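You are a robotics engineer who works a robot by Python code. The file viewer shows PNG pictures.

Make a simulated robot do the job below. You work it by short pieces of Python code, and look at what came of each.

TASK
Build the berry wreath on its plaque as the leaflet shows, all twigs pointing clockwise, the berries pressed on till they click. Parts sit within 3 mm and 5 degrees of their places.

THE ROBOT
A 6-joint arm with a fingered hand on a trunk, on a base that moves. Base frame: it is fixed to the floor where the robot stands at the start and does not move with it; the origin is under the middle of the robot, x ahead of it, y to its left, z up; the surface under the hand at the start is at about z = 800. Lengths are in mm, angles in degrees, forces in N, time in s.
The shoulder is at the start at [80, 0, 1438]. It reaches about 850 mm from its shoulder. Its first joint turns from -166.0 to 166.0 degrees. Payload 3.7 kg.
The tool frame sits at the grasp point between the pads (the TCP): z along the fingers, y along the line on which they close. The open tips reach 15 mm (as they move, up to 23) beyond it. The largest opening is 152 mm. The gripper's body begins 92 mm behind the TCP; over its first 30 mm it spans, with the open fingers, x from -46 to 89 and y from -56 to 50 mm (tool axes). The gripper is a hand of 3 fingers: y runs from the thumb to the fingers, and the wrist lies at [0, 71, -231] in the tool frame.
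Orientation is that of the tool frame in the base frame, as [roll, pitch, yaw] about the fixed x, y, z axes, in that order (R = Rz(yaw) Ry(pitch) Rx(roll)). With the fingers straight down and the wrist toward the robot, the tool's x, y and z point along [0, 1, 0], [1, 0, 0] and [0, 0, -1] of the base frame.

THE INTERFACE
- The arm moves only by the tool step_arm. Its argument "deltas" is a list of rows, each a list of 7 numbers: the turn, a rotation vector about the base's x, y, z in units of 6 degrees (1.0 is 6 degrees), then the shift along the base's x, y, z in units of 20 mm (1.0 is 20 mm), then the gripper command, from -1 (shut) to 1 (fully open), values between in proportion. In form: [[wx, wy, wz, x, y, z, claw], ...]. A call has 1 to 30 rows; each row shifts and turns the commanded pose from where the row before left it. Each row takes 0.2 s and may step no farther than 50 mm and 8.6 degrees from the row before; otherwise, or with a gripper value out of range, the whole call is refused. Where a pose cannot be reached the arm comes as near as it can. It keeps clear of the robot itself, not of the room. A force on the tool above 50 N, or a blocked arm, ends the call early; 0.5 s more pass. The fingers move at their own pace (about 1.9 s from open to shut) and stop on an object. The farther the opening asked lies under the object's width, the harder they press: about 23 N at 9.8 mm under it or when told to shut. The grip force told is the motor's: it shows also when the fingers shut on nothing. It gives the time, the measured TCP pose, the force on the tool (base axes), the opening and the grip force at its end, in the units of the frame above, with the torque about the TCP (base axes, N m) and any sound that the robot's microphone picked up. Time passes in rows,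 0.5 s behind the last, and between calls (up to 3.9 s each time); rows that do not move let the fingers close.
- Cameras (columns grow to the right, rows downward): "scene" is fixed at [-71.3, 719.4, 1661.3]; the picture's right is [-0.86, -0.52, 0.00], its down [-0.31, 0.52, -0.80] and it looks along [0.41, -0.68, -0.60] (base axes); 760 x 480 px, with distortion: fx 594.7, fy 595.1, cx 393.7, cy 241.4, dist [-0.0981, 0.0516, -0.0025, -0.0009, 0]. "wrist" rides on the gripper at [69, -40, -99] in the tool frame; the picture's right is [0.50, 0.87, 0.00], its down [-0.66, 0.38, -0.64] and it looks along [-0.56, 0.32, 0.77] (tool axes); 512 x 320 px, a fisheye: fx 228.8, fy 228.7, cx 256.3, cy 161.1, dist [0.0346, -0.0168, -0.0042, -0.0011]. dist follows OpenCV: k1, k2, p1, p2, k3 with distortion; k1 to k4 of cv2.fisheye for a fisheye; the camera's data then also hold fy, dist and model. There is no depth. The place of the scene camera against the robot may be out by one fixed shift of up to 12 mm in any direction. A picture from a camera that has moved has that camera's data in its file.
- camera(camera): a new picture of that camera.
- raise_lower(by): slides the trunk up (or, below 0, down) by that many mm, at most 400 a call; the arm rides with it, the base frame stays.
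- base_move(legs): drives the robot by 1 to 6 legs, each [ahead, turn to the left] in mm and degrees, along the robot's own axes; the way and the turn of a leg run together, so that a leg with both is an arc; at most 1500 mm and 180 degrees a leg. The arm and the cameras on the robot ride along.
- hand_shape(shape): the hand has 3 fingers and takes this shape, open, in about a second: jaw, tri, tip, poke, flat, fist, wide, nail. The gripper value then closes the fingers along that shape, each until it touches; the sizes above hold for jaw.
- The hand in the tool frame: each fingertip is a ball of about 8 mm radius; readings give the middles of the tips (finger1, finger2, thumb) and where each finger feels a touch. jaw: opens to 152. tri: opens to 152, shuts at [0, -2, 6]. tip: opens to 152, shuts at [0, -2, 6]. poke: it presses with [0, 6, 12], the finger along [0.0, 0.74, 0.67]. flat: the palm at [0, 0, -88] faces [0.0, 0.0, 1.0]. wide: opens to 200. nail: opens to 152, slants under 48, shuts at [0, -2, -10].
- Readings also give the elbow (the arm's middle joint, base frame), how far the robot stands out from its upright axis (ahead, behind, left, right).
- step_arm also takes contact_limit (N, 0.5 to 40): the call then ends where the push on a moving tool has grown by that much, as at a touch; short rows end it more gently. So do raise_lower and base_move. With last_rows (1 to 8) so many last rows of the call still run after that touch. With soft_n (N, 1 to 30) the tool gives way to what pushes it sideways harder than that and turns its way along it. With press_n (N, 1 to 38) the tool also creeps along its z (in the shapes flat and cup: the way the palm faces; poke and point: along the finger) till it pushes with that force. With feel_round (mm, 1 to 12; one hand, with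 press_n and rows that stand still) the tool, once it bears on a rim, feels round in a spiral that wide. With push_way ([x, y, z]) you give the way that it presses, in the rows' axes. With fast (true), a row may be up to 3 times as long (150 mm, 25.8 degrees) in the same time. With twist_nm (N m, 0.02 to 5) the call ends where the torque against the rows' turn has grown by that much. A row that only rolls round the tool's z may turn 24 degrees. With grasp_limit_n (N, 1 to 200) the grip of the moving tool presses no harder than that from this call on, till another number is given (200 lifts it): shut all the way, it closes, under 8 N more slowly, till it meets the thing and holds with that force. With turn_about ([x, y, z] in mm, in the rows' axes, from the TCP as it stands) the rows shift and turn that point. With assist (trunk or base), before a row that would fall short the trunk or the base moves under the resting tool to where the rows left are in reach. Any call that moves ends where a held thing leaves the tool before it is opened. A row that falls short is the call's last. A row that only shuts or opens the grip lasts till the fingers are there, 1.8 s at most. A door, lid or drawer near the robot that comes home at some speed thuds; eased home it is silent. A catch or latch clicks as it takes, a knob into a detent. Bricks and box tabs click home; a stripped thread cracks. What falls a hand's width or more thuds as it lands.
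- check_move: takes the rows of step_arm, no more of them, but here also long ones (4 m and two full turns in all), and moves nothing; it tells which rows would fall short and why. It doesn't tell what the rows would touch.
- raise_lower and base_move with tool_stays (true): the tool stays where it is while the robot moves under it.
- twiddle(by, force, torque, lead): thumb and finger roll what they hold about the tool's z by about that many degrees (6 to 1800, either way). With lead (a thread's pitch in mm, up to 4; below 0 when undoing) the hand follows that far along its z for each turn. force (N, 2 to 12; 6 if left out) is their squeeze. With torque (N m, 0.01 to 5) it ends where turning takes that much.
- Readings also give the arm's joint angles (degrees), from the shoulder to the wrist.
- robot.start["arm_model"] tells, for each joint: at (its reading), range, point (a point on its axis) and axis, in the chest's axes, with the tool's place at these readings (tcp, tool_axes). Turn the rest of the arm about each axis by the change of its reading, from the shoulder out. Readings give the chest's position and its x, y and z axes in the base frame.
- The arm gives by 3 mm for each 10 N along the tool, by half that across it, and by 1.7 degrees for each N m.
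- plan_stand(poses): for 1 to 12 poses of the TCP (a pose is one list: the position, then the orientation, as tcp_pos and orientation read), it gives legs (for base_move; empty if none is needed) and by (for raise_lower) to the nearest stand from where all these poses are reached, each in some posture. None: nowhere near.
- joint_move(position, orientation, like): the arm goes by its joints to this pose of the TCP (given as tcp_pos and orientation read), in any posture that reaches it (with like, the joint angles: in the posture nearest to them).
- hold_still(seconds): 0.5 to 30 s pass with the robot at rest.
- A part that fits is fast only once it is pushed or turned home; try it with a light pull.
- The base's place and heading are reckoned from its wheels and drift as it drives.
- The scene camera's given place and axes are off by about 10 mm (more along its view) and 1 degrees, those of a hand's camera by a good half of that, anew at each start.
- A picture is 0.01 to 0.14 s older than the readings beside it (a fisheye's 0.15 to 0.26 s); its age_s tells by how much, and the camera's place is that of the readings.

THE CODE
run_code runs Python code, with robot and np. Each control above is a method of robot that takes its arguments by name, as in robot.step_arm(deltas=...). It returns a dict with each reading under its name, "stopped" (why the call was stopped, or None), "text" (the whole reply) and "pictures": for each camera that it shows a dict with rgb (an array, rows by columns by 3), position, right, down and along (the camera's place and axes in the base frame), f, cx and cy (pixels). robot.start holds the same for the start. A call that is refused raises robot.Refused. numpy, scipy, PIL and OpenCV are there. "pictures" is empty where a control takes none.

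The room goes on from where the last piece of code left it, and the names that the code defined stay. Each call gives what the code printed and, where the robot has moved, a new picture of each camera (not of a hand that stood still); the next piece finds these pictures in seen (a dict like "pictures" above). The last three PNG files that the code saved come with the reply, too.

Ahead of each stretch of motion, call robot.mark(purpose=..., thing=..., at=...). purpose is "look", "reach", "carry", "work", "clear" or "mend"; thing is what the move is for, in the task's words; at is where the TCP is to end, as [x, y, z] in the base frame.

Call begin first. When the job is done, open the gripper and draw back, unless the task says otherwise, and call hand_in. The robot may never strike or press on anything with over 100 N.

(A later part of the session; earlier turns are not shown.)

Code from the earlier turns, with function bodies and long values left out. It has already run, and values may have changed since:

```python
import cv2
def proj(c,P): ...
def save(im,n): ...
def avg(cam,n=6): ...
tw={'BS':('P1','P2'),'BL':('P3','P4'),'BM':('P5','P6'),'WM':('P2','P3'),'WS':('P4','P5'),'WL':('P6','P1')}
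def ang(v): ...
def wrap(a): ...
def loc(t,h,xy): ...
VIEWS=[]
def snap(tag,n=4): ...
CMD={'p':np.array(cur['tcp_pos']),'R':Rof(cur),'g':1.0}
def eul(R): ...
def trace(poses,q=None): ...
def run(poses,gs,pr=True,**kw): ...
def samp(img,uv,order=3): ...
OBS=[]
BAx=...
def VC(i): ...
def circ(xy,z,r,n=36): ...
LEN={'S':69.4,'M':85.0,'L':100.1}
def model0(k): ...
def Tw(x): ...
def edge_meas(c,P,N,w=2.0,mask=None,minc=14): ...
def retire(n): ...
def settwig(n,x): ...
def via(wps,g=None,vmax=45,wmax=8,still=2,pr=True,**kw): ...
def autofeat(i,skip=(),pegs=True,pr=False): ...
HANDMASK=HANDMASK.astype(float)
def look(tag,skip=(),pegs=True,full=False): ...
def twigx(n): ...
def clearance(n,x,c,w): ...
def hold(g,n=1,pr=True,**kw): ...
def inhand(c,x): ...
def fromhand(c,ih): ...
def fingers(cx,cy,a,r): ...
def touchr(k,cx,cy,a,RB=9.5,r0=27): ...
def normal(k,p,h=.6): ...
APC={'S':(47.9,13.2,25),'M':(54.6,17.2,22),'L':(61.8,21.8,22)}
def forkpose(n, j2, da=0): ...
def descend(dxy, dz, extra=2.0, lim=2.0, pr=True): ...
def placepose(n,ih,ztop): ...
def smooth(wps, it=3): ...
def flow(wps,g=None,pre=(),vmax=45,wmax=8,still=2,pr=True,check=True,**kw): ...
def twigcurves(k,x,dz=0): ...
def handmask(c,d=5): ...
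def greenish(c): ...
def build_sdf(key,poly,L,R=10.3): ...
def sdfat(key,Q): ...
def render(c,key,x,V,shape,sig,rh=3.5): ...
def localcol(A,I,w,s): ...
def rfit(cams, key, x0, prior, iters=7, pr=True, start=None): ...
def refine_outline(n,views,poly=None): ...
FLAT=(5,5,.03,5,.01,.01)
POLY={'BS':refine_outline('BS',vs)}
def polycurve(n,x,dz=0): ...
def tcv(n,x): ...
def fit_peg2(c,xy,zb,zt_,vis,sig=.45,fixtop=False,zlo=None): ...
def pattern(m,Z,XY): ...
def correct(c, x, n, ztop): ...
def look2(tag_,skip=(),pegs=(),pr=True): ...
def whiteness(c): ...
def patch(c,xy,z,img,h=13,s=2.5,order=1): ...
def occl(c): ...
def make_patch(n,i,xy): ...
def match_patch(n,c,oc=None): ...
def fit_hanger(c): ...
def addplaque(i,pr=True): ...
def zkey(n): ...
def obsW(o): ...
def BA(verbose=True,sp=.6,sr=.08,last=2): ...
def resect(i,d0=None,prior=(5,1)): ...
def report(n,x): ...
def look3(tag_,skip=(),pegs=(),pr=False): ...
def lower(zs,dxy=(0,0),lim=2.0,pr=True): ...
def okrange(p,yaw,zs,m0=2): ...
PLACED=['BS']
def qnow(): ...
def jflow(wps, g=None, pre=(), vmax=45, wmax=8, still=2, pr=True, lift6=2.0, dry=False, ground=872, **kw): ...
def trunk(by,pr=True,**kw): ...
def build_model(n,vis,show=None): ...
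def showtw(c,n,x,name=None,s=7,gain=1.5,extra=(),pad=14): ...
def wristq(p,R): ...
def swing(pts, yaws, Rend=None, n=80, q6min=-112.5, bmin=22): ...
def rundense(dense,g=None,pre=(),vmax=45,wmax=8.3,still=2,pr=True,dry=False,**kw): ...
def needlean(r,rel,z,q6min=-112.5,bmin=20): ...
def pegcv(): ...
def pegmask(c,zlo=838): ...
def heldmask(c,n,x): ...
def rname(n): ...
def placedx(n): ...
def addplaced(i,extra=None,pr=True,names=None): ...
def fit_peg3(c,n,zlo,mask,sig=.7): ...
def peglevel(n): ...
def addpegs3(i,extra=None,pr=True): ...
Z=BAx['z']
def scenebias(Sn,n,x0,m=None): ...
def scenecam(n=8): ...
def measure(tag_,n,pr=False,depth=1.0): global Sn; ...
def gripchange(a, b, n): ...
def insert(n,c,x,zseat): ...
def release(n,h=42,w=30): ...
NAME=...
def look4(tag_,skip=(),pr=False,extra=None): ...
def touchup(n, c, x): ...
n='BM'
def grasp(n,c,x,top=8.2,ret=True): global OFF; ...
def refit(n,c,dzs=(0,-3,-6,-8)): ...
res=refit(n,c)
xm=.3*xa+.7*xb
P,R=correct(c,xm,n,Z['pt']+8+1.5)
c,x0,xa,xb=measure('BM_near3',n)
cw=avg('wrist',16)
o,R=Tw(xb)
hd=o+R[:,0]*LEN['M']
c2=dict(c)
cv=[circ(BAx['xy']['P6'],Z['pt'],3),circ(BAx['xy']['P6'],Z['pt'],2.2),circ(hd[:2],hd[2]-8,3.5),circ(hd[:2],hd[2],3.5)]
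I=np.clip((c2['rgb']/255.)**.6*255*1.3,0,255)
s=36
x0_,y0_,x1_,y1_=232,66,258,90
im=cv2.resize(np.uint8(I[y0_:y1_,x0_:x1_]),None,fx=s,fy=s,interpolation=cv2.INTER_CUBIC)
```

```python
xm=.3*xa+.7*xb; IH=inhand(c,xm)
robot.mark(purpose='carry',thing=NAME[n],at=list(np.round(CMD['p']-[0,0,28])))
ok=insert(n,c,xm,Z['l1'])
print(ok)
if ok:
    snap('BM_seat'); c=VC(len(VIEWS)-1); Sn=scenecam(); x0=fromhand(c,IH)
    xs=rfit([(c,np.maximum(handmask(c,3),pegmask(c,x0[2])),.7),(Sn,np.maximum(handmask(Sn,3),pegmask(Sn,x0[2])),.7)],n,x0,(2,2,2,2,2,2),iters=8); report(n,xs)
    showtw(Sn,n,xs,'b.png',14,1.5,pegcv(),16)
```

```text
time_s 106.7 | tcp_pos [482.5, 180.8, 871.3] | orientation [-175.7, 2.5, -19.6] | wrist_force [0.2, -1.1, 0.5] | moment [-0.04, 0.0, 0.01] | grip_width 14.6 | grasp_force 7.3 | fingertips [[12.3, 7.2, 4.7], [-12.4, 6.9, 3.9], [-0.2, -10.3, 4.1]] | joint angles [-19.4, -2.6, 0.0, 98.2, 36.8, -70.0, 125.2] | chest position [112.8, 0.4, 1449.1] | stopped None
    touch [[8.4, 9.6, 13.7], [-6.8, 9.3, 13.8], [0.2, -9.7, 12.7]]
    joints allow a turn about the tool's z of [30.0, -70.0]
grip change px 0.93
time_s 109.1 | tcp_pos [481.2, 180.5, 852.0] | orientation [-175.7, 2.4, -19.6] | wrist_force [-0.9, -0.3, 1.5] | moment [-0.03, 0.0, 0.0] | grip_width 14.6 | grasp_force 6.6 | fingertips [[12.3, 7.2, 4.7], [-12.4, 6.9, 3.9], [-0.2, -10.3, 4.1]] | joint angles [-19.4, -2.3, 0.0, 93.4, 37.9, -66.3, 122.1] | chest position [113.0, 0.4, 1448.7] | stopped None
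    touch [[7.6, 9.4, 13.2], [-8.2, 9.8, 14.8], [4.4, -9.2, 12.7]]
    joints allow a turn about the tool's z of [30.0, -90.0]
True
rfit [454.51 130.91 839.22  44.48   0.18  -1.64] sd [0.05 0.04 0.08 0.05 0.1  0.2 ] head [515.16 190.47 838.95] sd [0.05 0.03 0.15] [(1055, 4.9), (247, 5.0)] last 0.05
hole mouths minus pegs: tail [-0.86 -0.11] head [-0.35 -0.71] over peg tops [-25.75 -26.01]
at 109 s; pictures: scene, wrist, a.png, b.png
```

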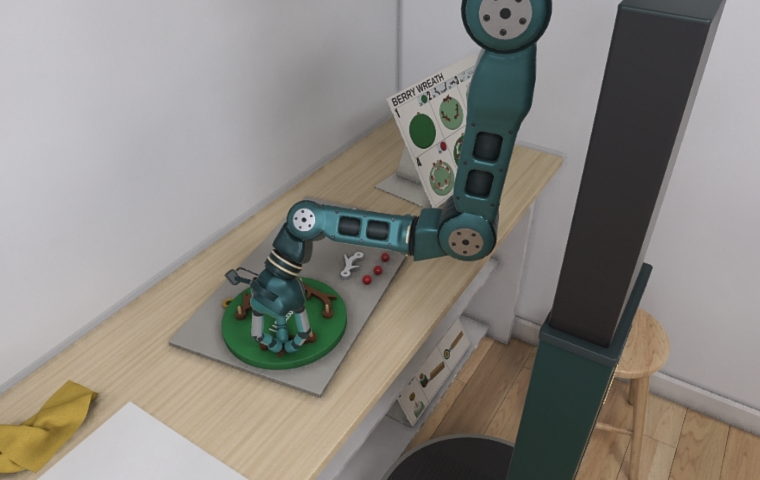

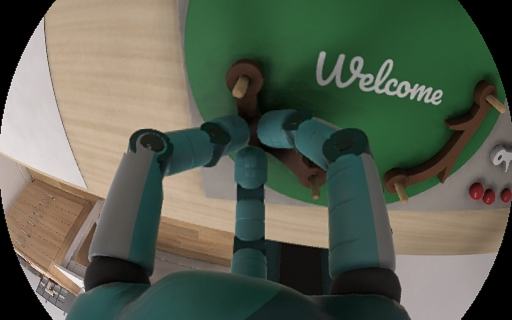

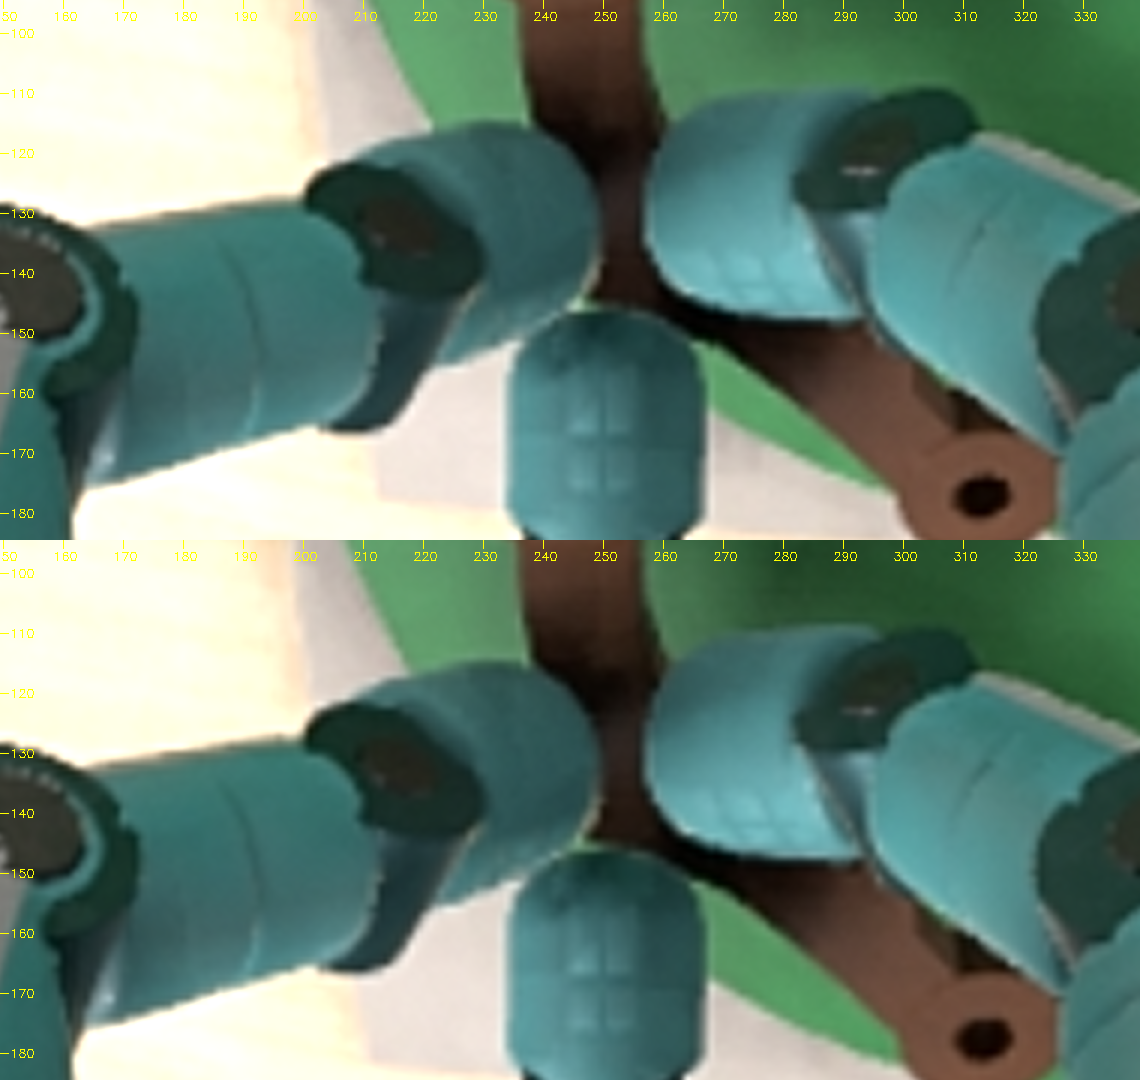

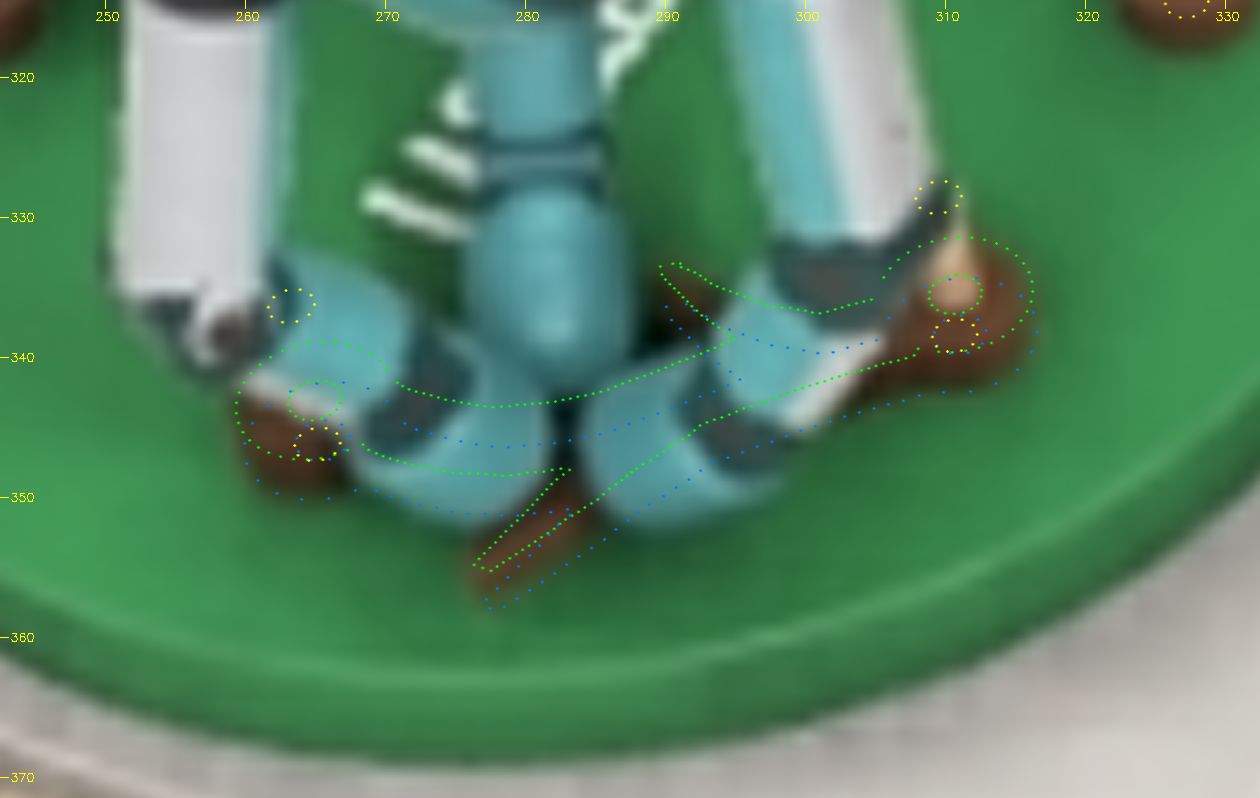

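```python
r=release(n)
print(PLACED)
for k in 'SML':
    POLY['W'+k]=POLY['B'+k].copy(); build_sdf('W'+k,POLY['W'+k],LEN[k])
for nn in ('WM','WS','WL'):
    for j2 in range(3):
        p,yaw=forkpose(nn,j2); a,b=tw[nn]; A,B=BAx['xy'][a],BAx['xy'][b]; pp=loc(A,B,APC[nn[1]][:2]); y2=wrap(ang(B-A)+APC[nn[1]][2]+120*j2+150)
        print(nn,j2,np.round(p),round(yaw),okrange(np.r_[p[:2],0],yaw,(828,842)),'|',np.round(pp),round(y2),okrange(np.r_[pp[:2],0],y2,(860,890)))
```

```text
time_s 111.4 | tcp_pos [481.0, 179.8, 891.6] | orientation [-175.5, 2.5, -19.6] | wrist_force [0.2, 0.8, -0.2] | moment [-0.01, 0.03, 0.01] | grip_width 29.2 | grasp_force 0.0 | fingertips [[19.7, 12.3, 6.2], [-20.0, 11.1, 5.6], [0.1, -23.4, 5.5]] | joint angles [-19.4, -2.6, 0.0, 102.5, 36.0, -73.3, 127.8] | chest position [113.3, 0.5, 1448.7] | stopped None
    joints allow a turn about the tool's z of [30.0, -70.0]
['BS', 'BL', 'BM']
WM 0 [ 547. -233.] -93 r 422 rel  -59 q7  147 best 24.9@1325 (1180, 1475) | [593.  36.] 37 r 401 rel   31 q7   53 best  6.7@1475 (1455, 1475)
WM 1 [ 547. -233.] 27 r 422 rel   60 q7   27 best  1.6@1415 None | [593.  36.] 157 r 401 rel  151 q7  -56 best  7.5@1475 (1450, 1475)
WM 2 [ 547. -233.] 147 r 422 rel -179 q7  -86 best 15.1@1385 (1305, 1475) | [593.  36.] -83 r 401 rel  -88 q7  177 best -5.1@1475 None
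WS 0 [ 536. -115.] 94 r 361 rel  112 q7  -19 best  4.1@1470 (1465, 1475) | [446. 108.] -86 r 273 rel -109 q7 -149 best 22.2@1475 (1250, 1475)
WS 1 [ 536. -115.] -146 r 361 rel -127 q7 -139 best 28.7@1330 (1190, 1475) | [446. 108.] 34 r 273 rel   10 q7   73 best  5.7@1475 (1455, 1475)
WS 2 [ 536. -115.] -26 r 361 rel   -7 q7   89 best 18.8@1420 (1310, 1475) | [446. 108.] 154 r 273 rel  130 q7  -42 best -11.1@1475 None
WL 0 [ 651. -237.] 91 r 514 rel  118 q7  -27 best -3.7@1260 None | [581. 189.] 151 r 430 rel  125 q7  -33 best -0.2@1445 None
WL 1 [ 651. -237.] -149 r 514 rel -121 q7 -150 best 21.5@1225 (1180, 1450) | [581. 189.] -89 r 430 rel -114 q7 -150 best 21.7@1405 (1185, 1475)
WL 2 [ 651. -237.] -29 r 514 rel   -1 q7   93 best 11.4@1280 (1210, 1360) | [581. 189.] 31 r 430 rel    5 q7   81 best 12.3@1430 (1365, 1475)
at 111 s; pictures: scene, wrist
```

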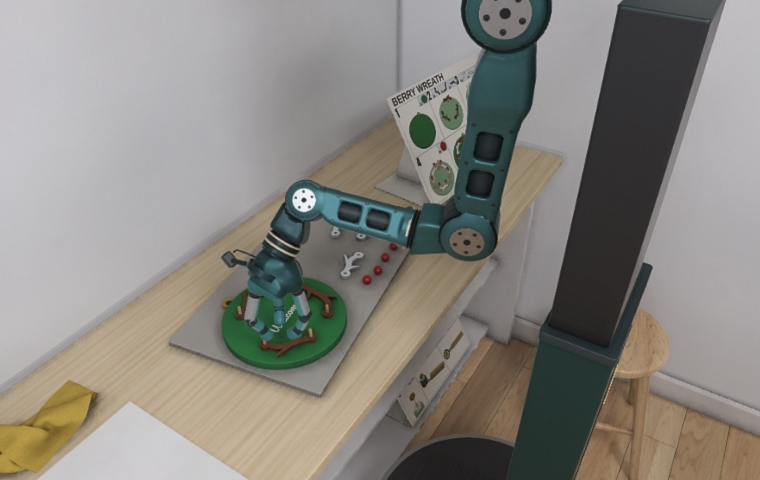

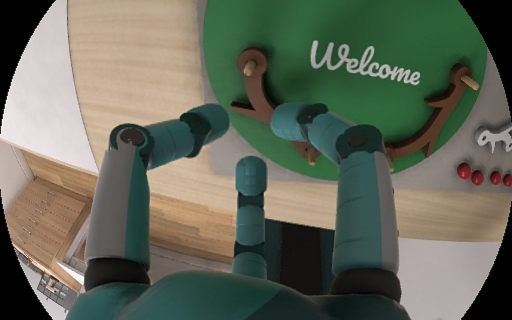

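```python
c=look4('BM_done',(),True)
BA(False)
print({k:np.round(v,2) for k,v in BAx['xy'].items() if '_' not in k}, BAx['z'])
# best earlier views of the whites
ims=[]
for nn in ('WM','WS','WL'):
    x0=twigx(nn); best=[]
    for i in range(len(VIEWS)):
        try: cc=VC(i)
        except Exception: continue
        if not any(o[0]==i for o in OBS): continue
        Pp=polycurve(nn,x0); uv=proj(cc,Pp); d=Pp.mean(0)-cc['position']
        if d@cc['along']<0: continue
        ins=(uv[:,0]>2)&(uv[:,0]<509)&(uv[:,1]>2)&(uv[:,1]<317); vis=ins&(samp(np.maximum(handmask(cc,5),HANDMASK),uv,0)<.5)
        if vis.mean()>.85: best.append((np.linalg.norm(d)**2/-d[2],i))
    best.sort(); print(nn,[(round(a),i) for a,i in best[:4]])
    cc=VC(best[0][1]); xf=rfit([(cc,handmask(cc,5),.7)],nn,x0,FLAT); print(np.round(xf-x0,2))
    ims.append(showtw(cc,nn,xf,None,9,1.0))
for im,nm in zip(ims,'abc'): save(im,nm+'.png')
```

```text
features []
48 [('H1', [-0.9, -1.59], 0.26), ('H2', [-0.71, -3.16], 0.14), ('H3', [-0.98, -2.27], 0.16)]
  placed BL [ 0.27  1.08 -0.   -0.08] 0.71
  placed BM [-1.75 -0.02  0.   -0.43] 0.47
  peg P3 [-0.13 -1.16] 2.92 149 [0.13 0.65 0.11]
  peg P5 [-0.55 -1.56] 2.99 116 [0.36 0.3  0.17]
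  peg P6 [-2.2  0.1] 2.81 130 [0.18 0.11 0.09]
resect [-0.15  0.85 -1.01 -0.04  0.08  0.12] H1(-0.5,-1.7) H2(-2.0,-1.9) H3(-1.2,-2.0) R1BLt(1.9,1.8) R1BLh(1.9,1.4) R1BMt(0.9,0.7) R1BMh(1.1,0.3) P3(0.5,0.3) P3T(0.6,0.5) P5(-0.5,-0.2) P5T(-0.6,-0.1) P6(1.7,-2.5) P6T(1.9,-2.7)
tcpE [480.83 180.59 890.59] [-175.7    2.6  -19.5] cmd [482.   180.23 893.15] [-175.4    2.6  -19.6] off [-1.17  0.36 -2.56]
cost 305.7 n 681 mount [ 3.66  5.29 -8.84  0.69 -0.74  0.22  0.    0.39  0.07]
z {'tw': 820.75, 'be': 819.53, 'pb': 831.15, 'pt': 856.85, 'l1': 838.43, 'bt': 818.73, 'pl': 829.94}
45 [-0.11 -0.12 -0.16  0.04 -0.01  0.03] WSt(-0.1,-0.1) H1(-0.1,0.1) H2(0.1,0.0) H3(0.1,0.0) R1BLt(-0.1,-0.1) R1BLh(-0.2,-0.1) P3(0.3,0.1) P3T(0.3,0.2)
48 [ 0.44  1.07 -1.98 -0.06  0.02 -0.1 ] H1(-0.1,-0.6) H2(-1.3,-1.1) H3(-0.7,-1.0) R1BLt(2.6,2.9) R1BLh(3.1,3.0) R1BMt(-0.0,0.0) R1BMh(-0.0,0.0) P3(1.1,0.8) P3T(1.3,1.1) P5(-0.1,1.0) P5T(-0.1,1.4) P6(1.6,-1.2) P6T(1.8,-1.1)
{'P1': [608.65, 155.34], 'P2': [619.55, 87.09], 'P3': [559.62, 26.8], 'P4': [466.23, 62.46], 'P5': [455.36, 130.7], 'P6': [515.45, 190.97]}
{'WLt': array([ 619.52, -179.87]), 'WLh': array([ 635.53, -278.52]), 'WMt': array([ 568.65, -285.82]), 'WMh': array([ 561.54, -201.09]), 'b6': array([ 484.33, -294.19]), 'b5': array([ 484.88, -254.97]), 'WSh': array([ 526.65, -138.51]), 'b3': array([ 472.63, -163.15]), 'WSt': array([515.71, -70.24]), 'b1': array([465.26, -77.28]), 'b2': array([ 462.21, -115.88]), 'b4': array([ 477.49, -208.59]), 'P2': array([619.55,  87.09]), 'P3': array([559.62,  26.8 ]), 'P4': array([466.23,  62.46]), 'P1': array([608.65, 155.34]), 'P5': array([455.36, 130.7 ]), 'P6': array([515.45, 190.97]), 'H1': array([530.97, 140.71]), 'H2': array([537.23,  74.86]), 'H3': array([534.98, 109.97]), 'G': array([666.86, 129.4 ]),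 'R1BSt': array([609.06, 155.06]), 'R1BSh': array([620.15,  86.56]), 'R1BLt': array([559.12,  27.14]), 'R1BLh': array([465.54,  62.11]), 'R1BMt': array([455.18, 132.47]), 'R1BMh': array([515.17, 191.39])} {'tw': np.float64(820.7508180315493), 'be': np.float64(819.5276179613845), 'pb': np.float64(831.1541968126432), 'pt': np.float64(856.850254912347), 'l1': np.float64(838.4269981224838), 'l2': np.float64(846.7), 'bt': np.float64(818.7304597192763), 'pl': np.float64(829.936167615332)}
WM [(384, 0), (916, 16), (1006, 22), (1057, 17)]
rfit [ 568.48 -285.76  820.75   94.52   -0.      0.  ] sd [0.09 0.06 0.03 0.09 0.01 0.01] head [ 561.78 -201.03  820.75] sd [0.07 0.06 0.03] [(935, 16.5)] last 0.0
[-0.17  0.06 -0.   -0.28 -0.    0.  ]
WS [(375, 2), (633, 37), (642, 23), (698, 39)]
rfit [516.24 -70.12 820.75 -81.05  -0.    -0.  ] sd [0.11 0.05 0.03 0.11 0.01 0.01] head [ 527.   -138.43  820.75] sd [0.05 0.04 0.03] [(1349, 13.6)] last 0.0
[ 0.52  0.12  0.   -0.15 -0.   -0.  ]
WL [(329, 1), (417, 0), (781, 16)]
rfit [ 619.57 -179.73  820.75  -80.9     0.      0.  ] sd [0.08 0.06 0.03 0.07 0.01 0.01] head [ 635.37 -278.39  820.75] sd [0.06 0.06 0.03] [(989, 17.0)] last 0.0
[ 0.04  0.14 -0.   -0.11  0.    0.  ]
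at 111 s; pictures: a.png, b.png, c.png
```

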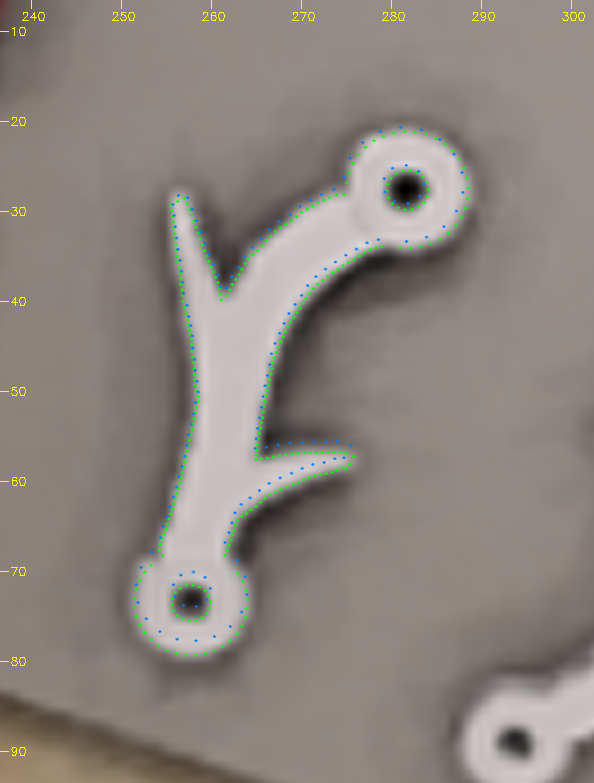

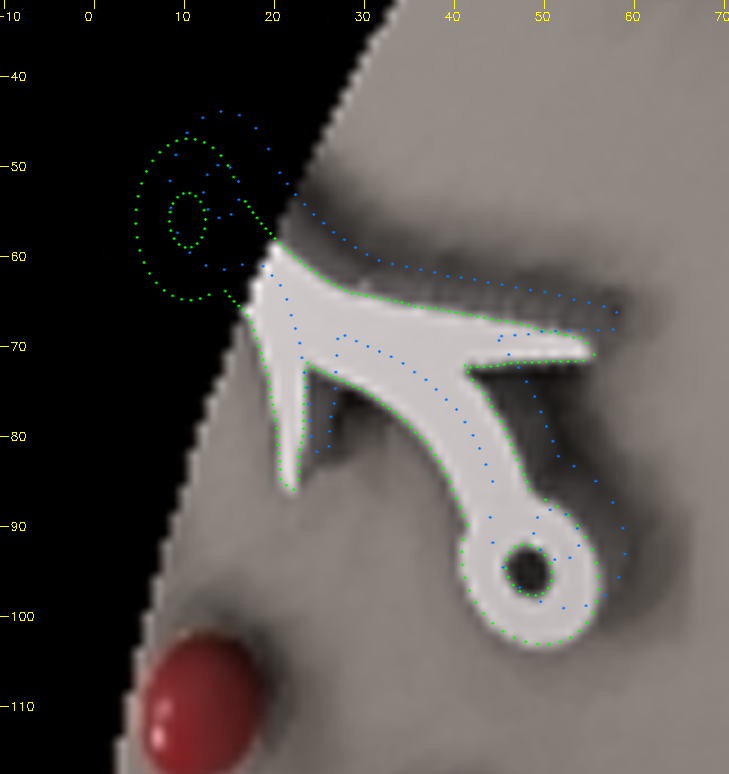

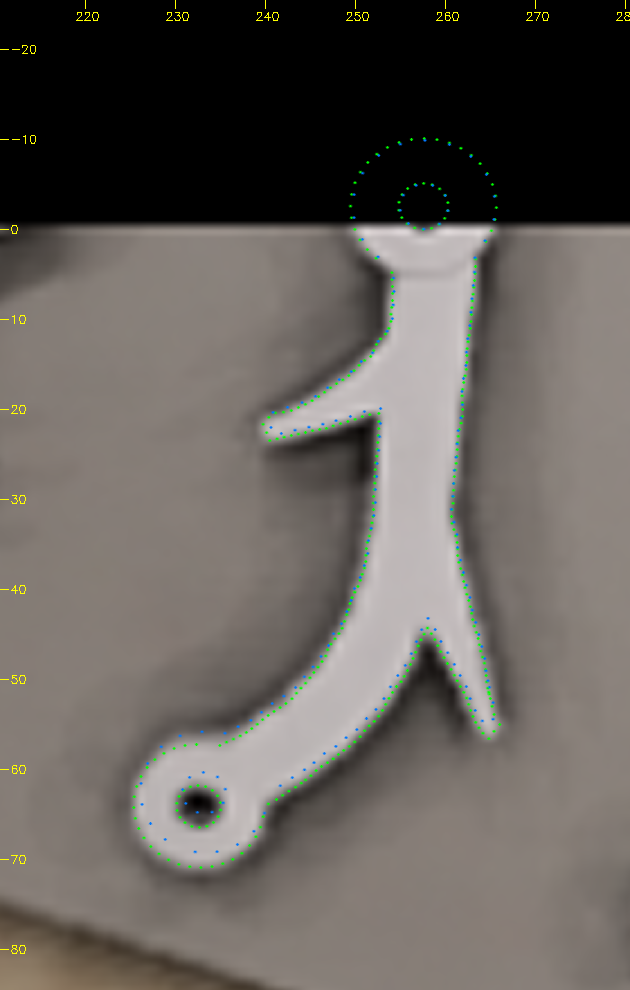

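```python
bad=[48,39]
OBS[:]=[o for o in OBS if o[0] not in bad]
for i in bad: BAx['d'].pop(i,None)
for e in 'th': BAx['xy'].pop('R1BM'+e,None)
BA(False)
print(Z, Z is BAx['z'])
n='WM'
p,yaw=forkpose(n,0); Ph=np.r_[p[:2],BAx['z']['tw']+20.5]
robot.mark(purpose='reach',thing=NAME[n],at=list(np.round(np.r_[p[:2],BAx['z']['tw']+8])))
r=trunk(22)
pS=CMD['p'].copy()
ps=jflow([((540,-40,915),-62),(Ph+[0,10,55],yaw+1),(Ph,yaw)],dry=True,still=3)
trace(ps[::2])
```

```text
cost 108.6 n 639 mount [ 3.65  5.26 -8.95  0.7  -0.71  0.22  0.01  0.36  0.05]
z {'tw': 820.72, 'be': 819.46, 'pb': 831.15, 'pt': 856.84, 'l1': 838.29, 'bt': 818.34, 'pl': 829.87}
44 [ 0.26  0.66 -0.25  0.05 -0.01  0.03] WSt(-0.1,-0.2) H1(0.0,0.1) H2(-0.0,-0.0) H3(0.0,-0.0) R1BLt(0.1,-0.0) R1BLh(-0.3,0.1) P3(0.1,0.0) P3T(0.1,0.1)
45 [-0.04  0.02 -0.14  0.03 -0.01 -0.  ] WSt(-0.2,-0.1) H1(-0.0,0.1) H2(0.0,-0.0) H3(0.1,-0.0) R1BLt(0.1,-0.1) R1BLh(-0.2,-0.0) P3(0.2,0.1) P3T(0.2,0.2)
{'P1': [608.62, 155.36], 'P2': [619.53, 87.12], 'P3': [559.62, 26.82], 'P4': [466.22, 62.47], 'P5': [455.29, 130.74], 'P6': [515.4, 190.92]}
{'tw': np.float64(820.724325813137), 'be': np.float64(819.4551475345588), 'pb': np.float64(831.1498509221916), 'pt': np.float64(856.8417028671063), 'l1': np.float64(838.2898333569486), 'l2': np.float64(846.7), 'bt': np.float64(818.3402613351038), 'pl': np.float64(829.8659993517514)} True
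time_s 112.3 | tcp_pos [481.1, 179.9, 912.8] | orientation [-175.7, 2.5, -19.5] | wrist_force [-0.5, -0.5, -0.1] | moment [-0.01, 0.03, 0.02] | grip_width 29.2 | grasp_force 0.0 | fingertips [[19.7, 12.3, 6.2], [-20.0, 11.1, 5.6], [0.1, -23.4, 5.5]] | joint angles [-19.4, -2.7, 0.0, 102.5, 36.0, -73.3, 127.7] | chest position [112.7, -0.1, 1469.2] | stopped None
rows 15 min z 841.2 max tilt 4.8 camera x 644 q end [ 39.  13.   0.  69.  29. -51. 132.]
[494. 161. 915.] [-175.9    2.4  -23.7] [-16.  -2.   0. 103.  35. -74. 128.] 0.0
[526.  86. 915.] [-177.7    1.6  -38.8] [ -4.  -2.   0. 103.  32. -73. 131.] 0.0
[544.   5. 913.] [-179.1    0.7  -53.8] [  8.  -1.   0. 102.  29. -72. 134.] 0.0
[553. -78. 909.] [-179.9    0.2  -68.8] [ 20.   2.   0.  98.  27. -70. 137.] 0.0
[ 555. -163.  900.] [-180.     0.1  -82.8] [ 31.   7.   0.  90.  26. -65. 138.] 0.0
[ 549. -230.  860.] [-179.9    0.1  -92.7] [ 39.  12.   0.  74.  27. -55. 135.] 0.0
[ 547. -233.  841.] [-180.     0.   -93.2] [ 39.  13.   0.  69.  29. -51. 132.] 0.0
[ 547. -233.  841.] [-180.     0.   -93.2] [ 39.  13.   0.  69.  29. -51. 132.] 0.0
at 112 s; pictures: scene, wrist
```

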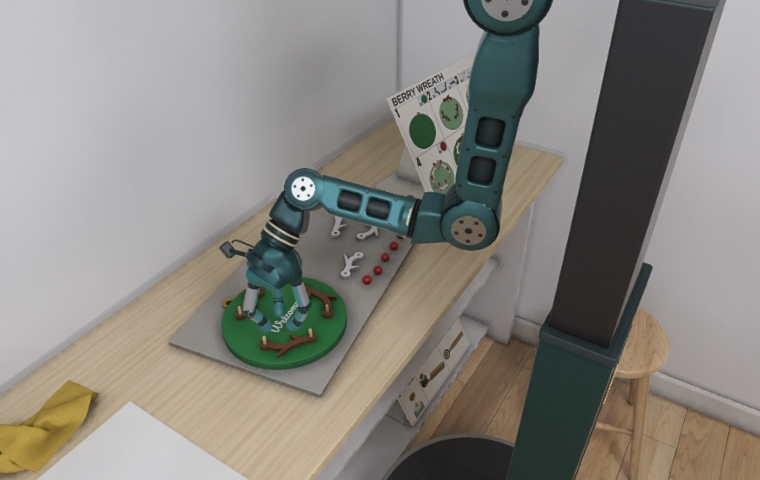

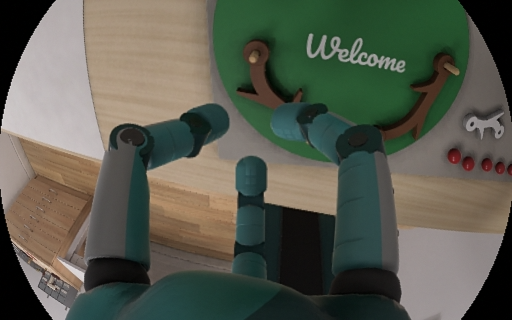

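```python
c=look4('BM_done2',(),False)
r=jflow([((540,-40,915),-62),(Ph+[0,10,55],yaw+1),(Ph,yaw)],still=3)
c=look4('WM_hover',(n,),True)
x=rfit([(c,handmask(c,5),.7)],n,twigx(n),FLAT); print(np.round(x-twigx(n),2)); clearance(n,x,c,30)
showtw(c,n,x,'a.png',6,1.0,(),25)
```

```text
resect [-0.24  0.04  0.23 -0.04  0.01 -0.12] WSt(0.0,-0.0) H1(-0.0,0.1) H2(0.0,0.1) H3(0.0,0.1) R1BLt(-0.1,-0.0) R1BLh(0.0,0.3) R1BMt(0.1,-0.4) R1BMh(-0.0,-0.3) P3(0.1,0.1) P3T(0.1,0.1) P6(0.0,-0.2) P6T(0.1,-0.2)
tcpE [480.58 179.87 913.43] [-175.7    2.5  -19.7] cmd [482.   180.23 915.15] [-175.4    2.6  -19.6] off [-1.42 -0.36 -1.72]
rows 15 min z 841.2 max tilt 4.8 camera x 644 q end [ 39.  13.   0.  69.  29. -51. 132.]
time_s 115.4 | tcp_pos [543.2, -233.4, 838.1] | orientation [179.8, -0.2, -93.2] | wrist_force [-0.1, 0.1, -0.3] | moment [-0.03, -0.03, 0.0] | grip_width 29.2 | grasp_force 0.1 | fingertips [[19.7, 12.3, 6.2], [-20.0, 11.1, 5.6], [0.1, -23.4, 5.5]] | joint angles [39.0, 12.5, 0.0, 68.8, 28.6, -50.9, 131.9] | chest position [112.7, -0.5, 1469.2] | stopped None
    mean force [0.37, -0.17, 0.01]
    joints allow a turn about the tool's z of [20.0, -80.0]
features ['WSh', 'WSt']
50 []
resect [ 0.19  0.53  0.52  0.01  0.   -0.01] WSh(-0.1,0.3) WSt(-0.0,-0.1)
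tcpE [ 543.49 -232.76  839.49] [179.7  -0.2 -93.2] cmd [ 546.96 -232.82  841.22] [-180.     0.   -93.2] off [-3.47  0.06 -1.74]
rfit [ 568.71 -286.83  820.76   94.6    -0.01   -0.  ] sd [0.01 0.02 0.03 0.02 0.01 0.01] head [ 561.9  -202.11  820.77] sd [0.02 0.02 0.03] [(2113, 10.6)] last 0.02
[ 0.05 -1.04  0.03 -0.19 -0.01 -0.  ]
clearance f1,f2,thumb [7.0, 2.7, 1.5] centre [55.9 20.8 18.7]
at 115 s; pictures: scene, wrist, a.png
```

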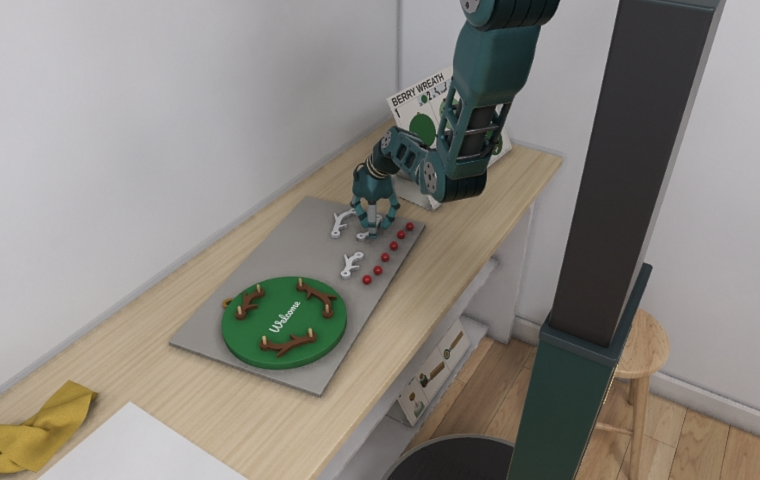

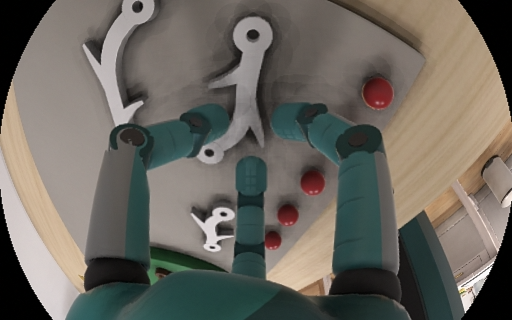

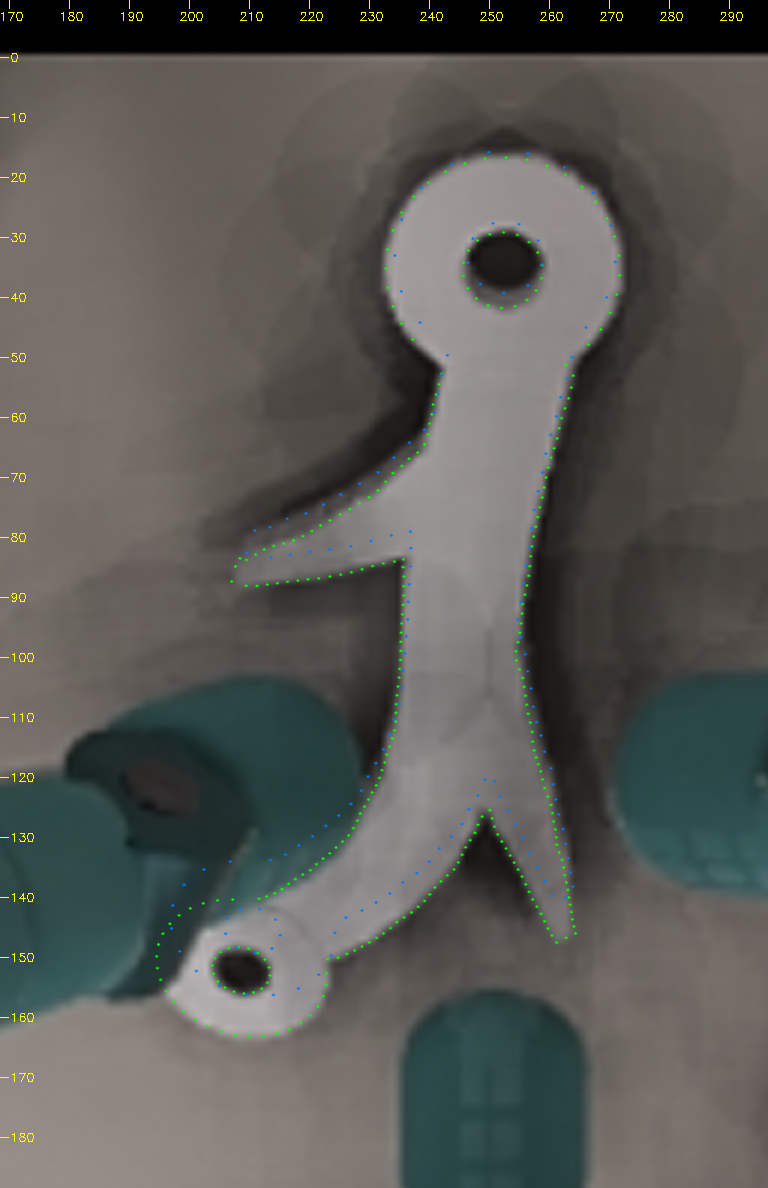

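```python
c,x=grasp(n,c,x,7.9)
showtw(c,n,x,'a.png',6,1.0,(),25)
```

```text
time_s 116.7 | tcp_pos [549.5, -233.6, 829.3] | orientation [179.8, -0.2, -93.2] | wrist_force [-0.6, -0.3, -0.5] | moment [0.0, 0.02, -0.01] | grip_width 29.2 | grasp_force 0.1 | fingertips [[19.7, 12.3, 6.2], [-20.0, 11.1, 5.6], [0.1, -23.4, 5.5]] | joint angles [38.6, 14.1, 0.0, 64.1, 29.7, -48.0, 130.4] | chest position [112.8, -0.4, 1469.2] | stopped None
    joints allow a turn about the tool's z of [20.0, -70.0]
rfit [ 569.25 -286.48  820.85   94.71   -0.01   -0.  ] sd [0.01 0.02 0.04 0.02 0.01 0.01] head [ 562.27 -201.77  820.86] sd [0.02 0.02 0.04] [(2593, 9.0)] last 0.01
clearance f1,f2,thumb [3.2, 2.5, 4.5] centre [54.6 15.4  8.5]
time_s 118.5 | tcp_pos [549.2, -233.5, 829.4] | orientation [179.8, -0.2, -93.2] | wrist_force [0.1, 0.5, 0.6] | moment [0.02, 0.02, 0.01] | grip_width 16.8 | grasp_force 6.8 | fingertips [[14.6, 8.9, 4.8], [-12.3, 7.5, 5.0], [0.6, -16.5, 6.5]] | joint angles [38.6, 14.1, 0.0, 64.1, 29.6, -48.0, 130.4] | chest position [112.7, -0.3, 1469.2] | stopped None
    mean force [-0.05, 0.13, 0.19]
    touch [[11.1, 4.1, 7.2], [-10.3, 3.6, 6.7], [0.7, -11.0, 6.6]]
    joints allow a turn about the tool's z of [20.0, -70.0]
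rfit [ 566.72 -288.03  821.8    90.49   -0.01   -0.  ] sd [0.01 0.02 0.05 0.03 0.01 0.01] head [ 565.99 -203.04  821.81] sd [0.03 0.02 0.05] [(1837, 9.3)] last 0.01
in hand [ 53.68553846 -20.54180184   7.64301333]
at 119 s; pictures: scene, wrist, a.png
```

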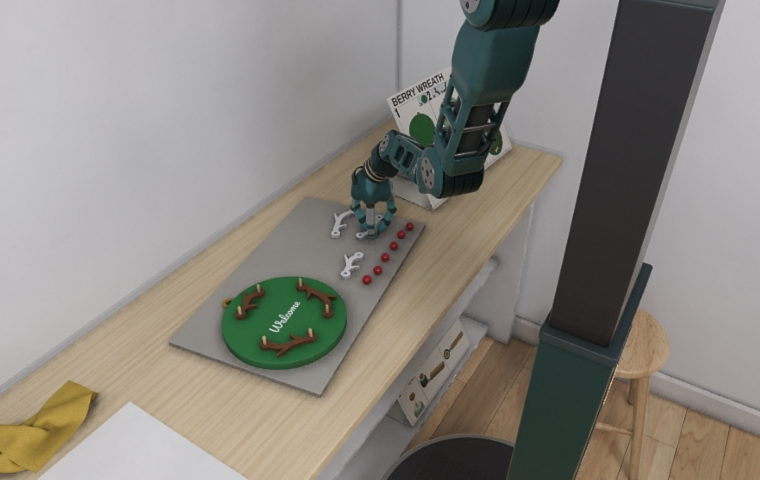

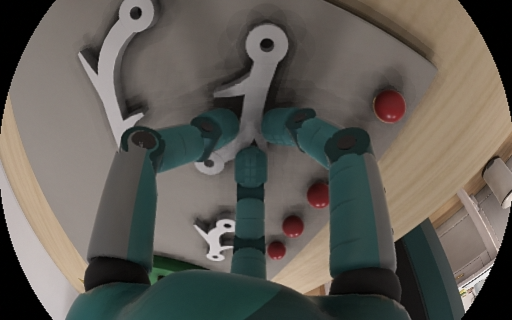

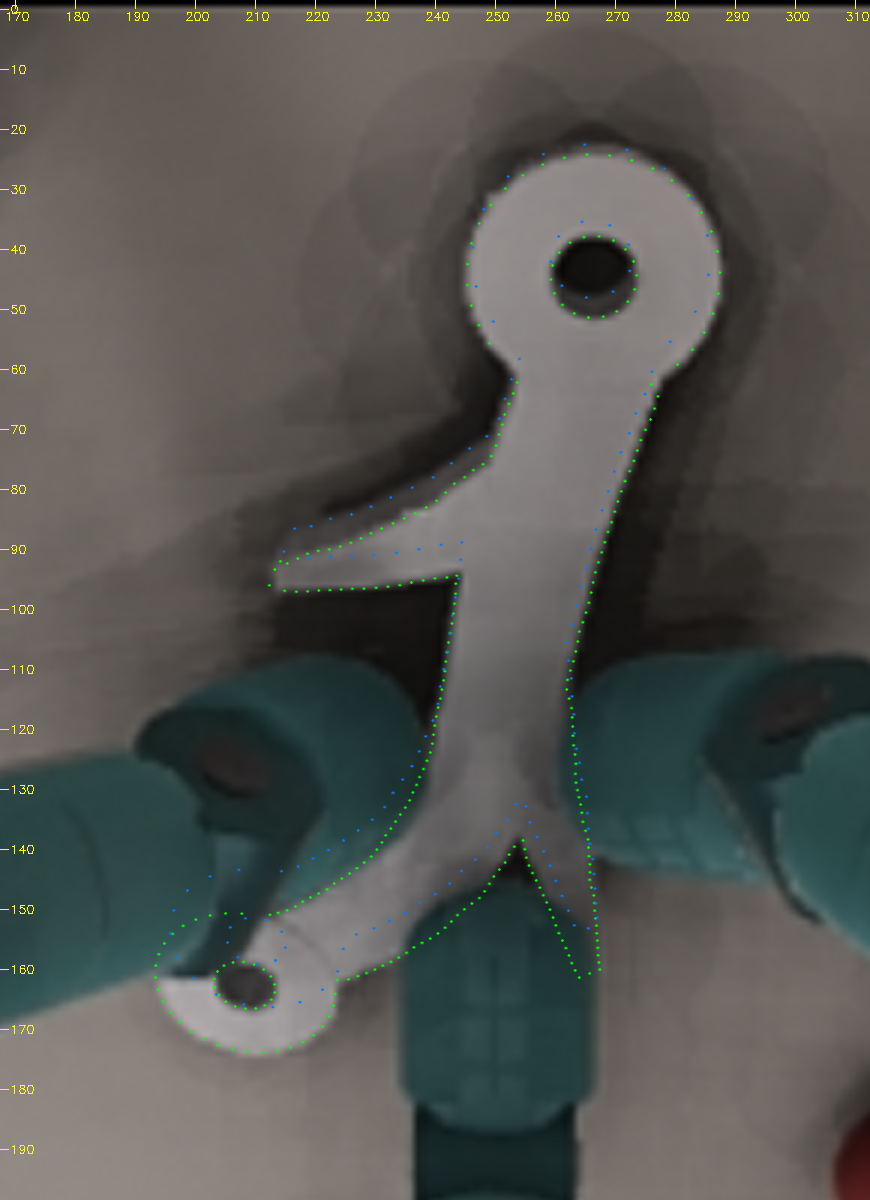

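```python
IH=inhand(c,x)
P,R=placepose(n,IH,Z['pt']+8+25); print(P,eul(R))
robot.mark(purpose='carry',thing=NAME[n],at=list(np.round(P)))
pS=CMD['p'].copy(); RS=CMD['R']
r=run([(pS+[0,0,dz],RS) for dz in (2,4.5,6,6,6)],-1)
snap('WM_up'); c=VC(len(VIEWS)-1); res=refit(n,c,(0,-3,-6))
print([np.round(inhand(c,q)[0],2) for q in res])
showtw(c,n,res[1],'a.png',6,1.0,(),25)
```

```text
[592.93686662  36.14516776 897.41428312] [179.7  -0.2  41.5]
time_s 119.7 | tcp_pos [548.7, -233.6, 834.5] | orientation [179.8, -0.2, -93.2] | wrist_force [-0.9, 0.0, -0.5] | moment [-0.03, 0.04, 0.02] | grip_width 14.6 | grasp_force 6.8 | fingertips [[11.9, 7.2, 4.2], [-8.2, 5.3, 4.5], [-0.1, -12.9, 4.6]] | joint angles [38.7, 13.8, 0.0, 66.0, 29.0, -49.4, 131.3] | chest position [112.5, -0.2, 1469.2] | stopped None
    mean force [-0.14, 0.27, -0.12]
    touch [[12.0, 1.2, 12.9], [-7.2, 3.1, 13.2], [4.2, -13.8, 14.8]]
    joints allow a turn about the tool's z of [20.0, -70.0]
rfit [ 567.67 -288.58  831.89   90.84    4.9    -5.34] sd [0.06 0.05 0.28 0.09 0.15 0.29] head [ 566.44 -203.9   824.63] sd [0.11 0.06 0.16] [(1822, 10.5)] last 0.29
rfit [ 569.11 -288.16  826.9    92.46    2.4    -6.74] sd [0.05 0.04 0.24 0.08 0.16 0.32] head [ 565.47 -203.32  823.34] sd [0.1  0.04 0.16] [(1794, 14.9)] last 0.24
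rfit [ 570.9  -288.49  821.74   93.05   -0.58    5.66] sd [0.02 0.02 0.13 0.04 0.11 0.34] head [ 566.38 -203.62  822.6 ] sd [0.05 0.02 0.11] [(1611, 10.8)] last 0.77
[array([ 53.71, -21.63,   3.48]), array([ 53.2 , -23.06,   8.46]), array([ 53.41, -24.89,  13.62])]
at 120 s; pictures: scene, wrist, a.png
```

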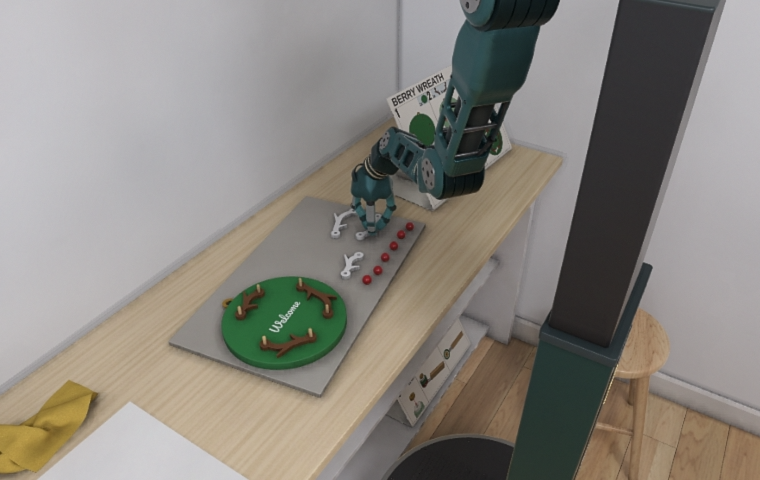

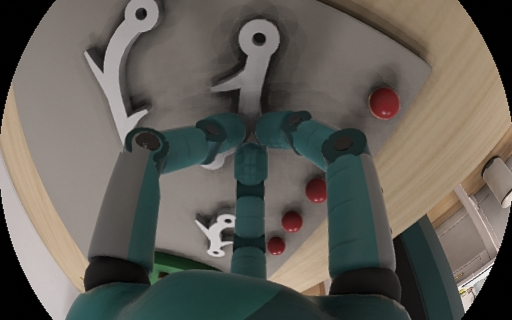

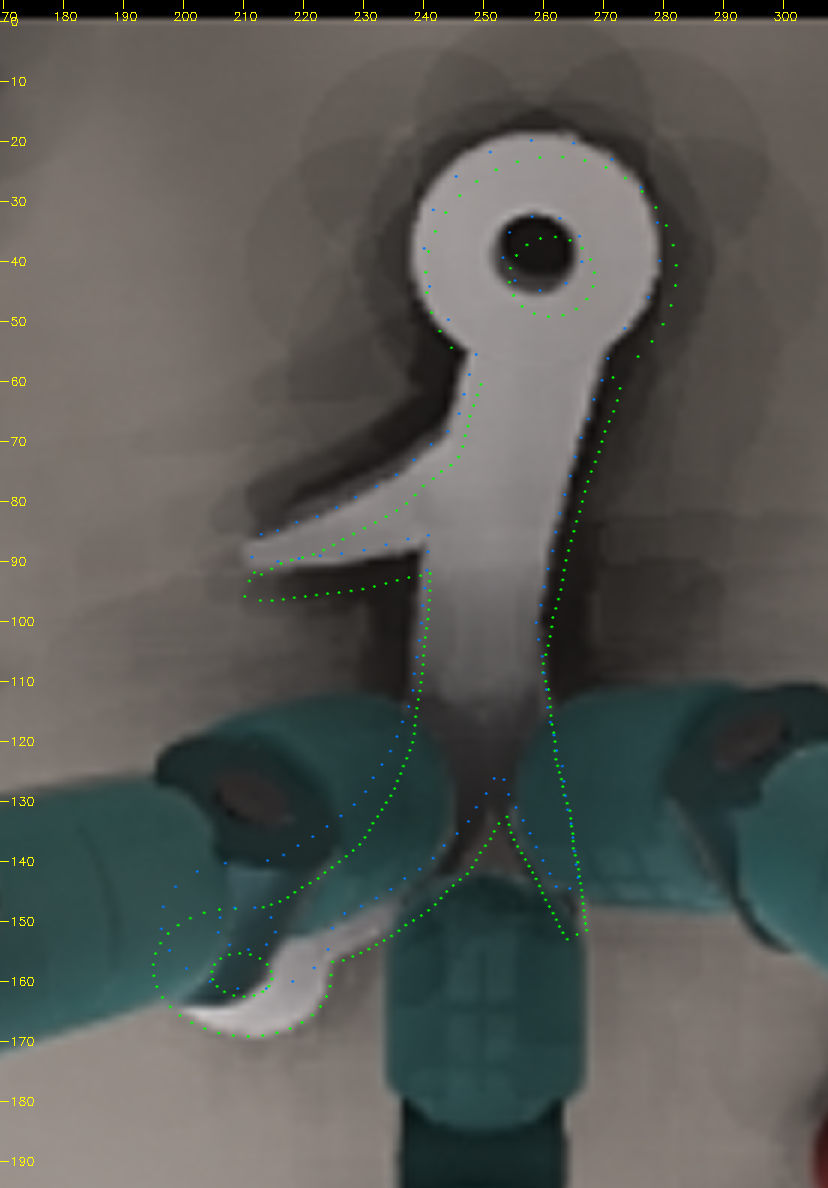

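```python
x1=rfit([(c,handmask(c,4),.7)],n,np.r_[res[2][:4],0,0],(3,3,2,3,2,2),iters=14); IH=inhand(c,x1); print(IH[0])
r=run([(pS+[0,0,dz],RS) for dz in (10,18,28,34,34,34)],-1)
snap('WM_up2'); c=VC(len(VIEWS)-1); res=refit(n,c,(0,))
Sn=scenecam(); xb=rfit([(c,handmask(c,3),.7),(Sn,handmask(Sn,3),.7)],n,res[0],(2,2,2,2,2,2),iters=8)
print([np.round(inhand(c,q)[0],2) for q in res+[xb]])
showtw(c,n,res[0],'a.png',6,1.0,(),25)
```

```text
rfit [ 571.02 -288.68  822.53   93.03   -0.18    3.53] sd [0.02 0.02 0.12 0.04 0.1  0.35] head [ 566.52 -203.8   822.79] sd [0.05 0.02 0.1 ] [(1632, 9.8)] last 0.0
[ 53.59642055 -25.01018185  12.82725217]
time_s 121.0 | tcp_pos [549.5, -233.2, 863.1] | orientation [179.8, -0.2, -93.2] | wrist_force [1.0, 0.3, 0.0] | moment [-0.01, 0.05, 0.01] | grip_width 14.6 | grasp_force 7.2 | fingertips [[11.9, 7.2, 4.2], [-8.2, 5.3, 4.5], [-0.1, -12.9, 4.6]] | joint angles [38.6, 12.3, 0.0, 74.6, 26.5, -55.7, 135.5] | chest position [112.7, -0.3, 1469.2] | stopped None
    mean force [-0.17, 0.05, -0.42]
    touch [[12.3, 1.1, 12.8], [-7.3, 3.4, 13.8], [4.1, -12.0, 14.0]]
    joints allow a turn about the tool's z of [20.0, -100.0]
rfit [ 571.03 -288.22  851.11   92.87    0.54    3.09] sd [0.02 0.02 0.13 0.04 0.14 0.3 ] head [ 566.78 -203.33  850.31] sd [0.06 0.02 0.17] [(1617, 7.4)] last 0.02
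rfit [ 571.02 -288.18  850.92   92.92    0.7     3.12] sd [0.02 0.02 0.12 0.04 0.1  0.28] head [ 566.7  -203.3   849.88] sd [0.05 0.02 0.11] [(1659, 7.5), (273, 8.3)] last 0.04
[array([ 53.56, -24.94,  12.71]), array([ 53.52, -24.93,  12.9 ])]
at 121 s; pictures: scene, wrist, a.png
```

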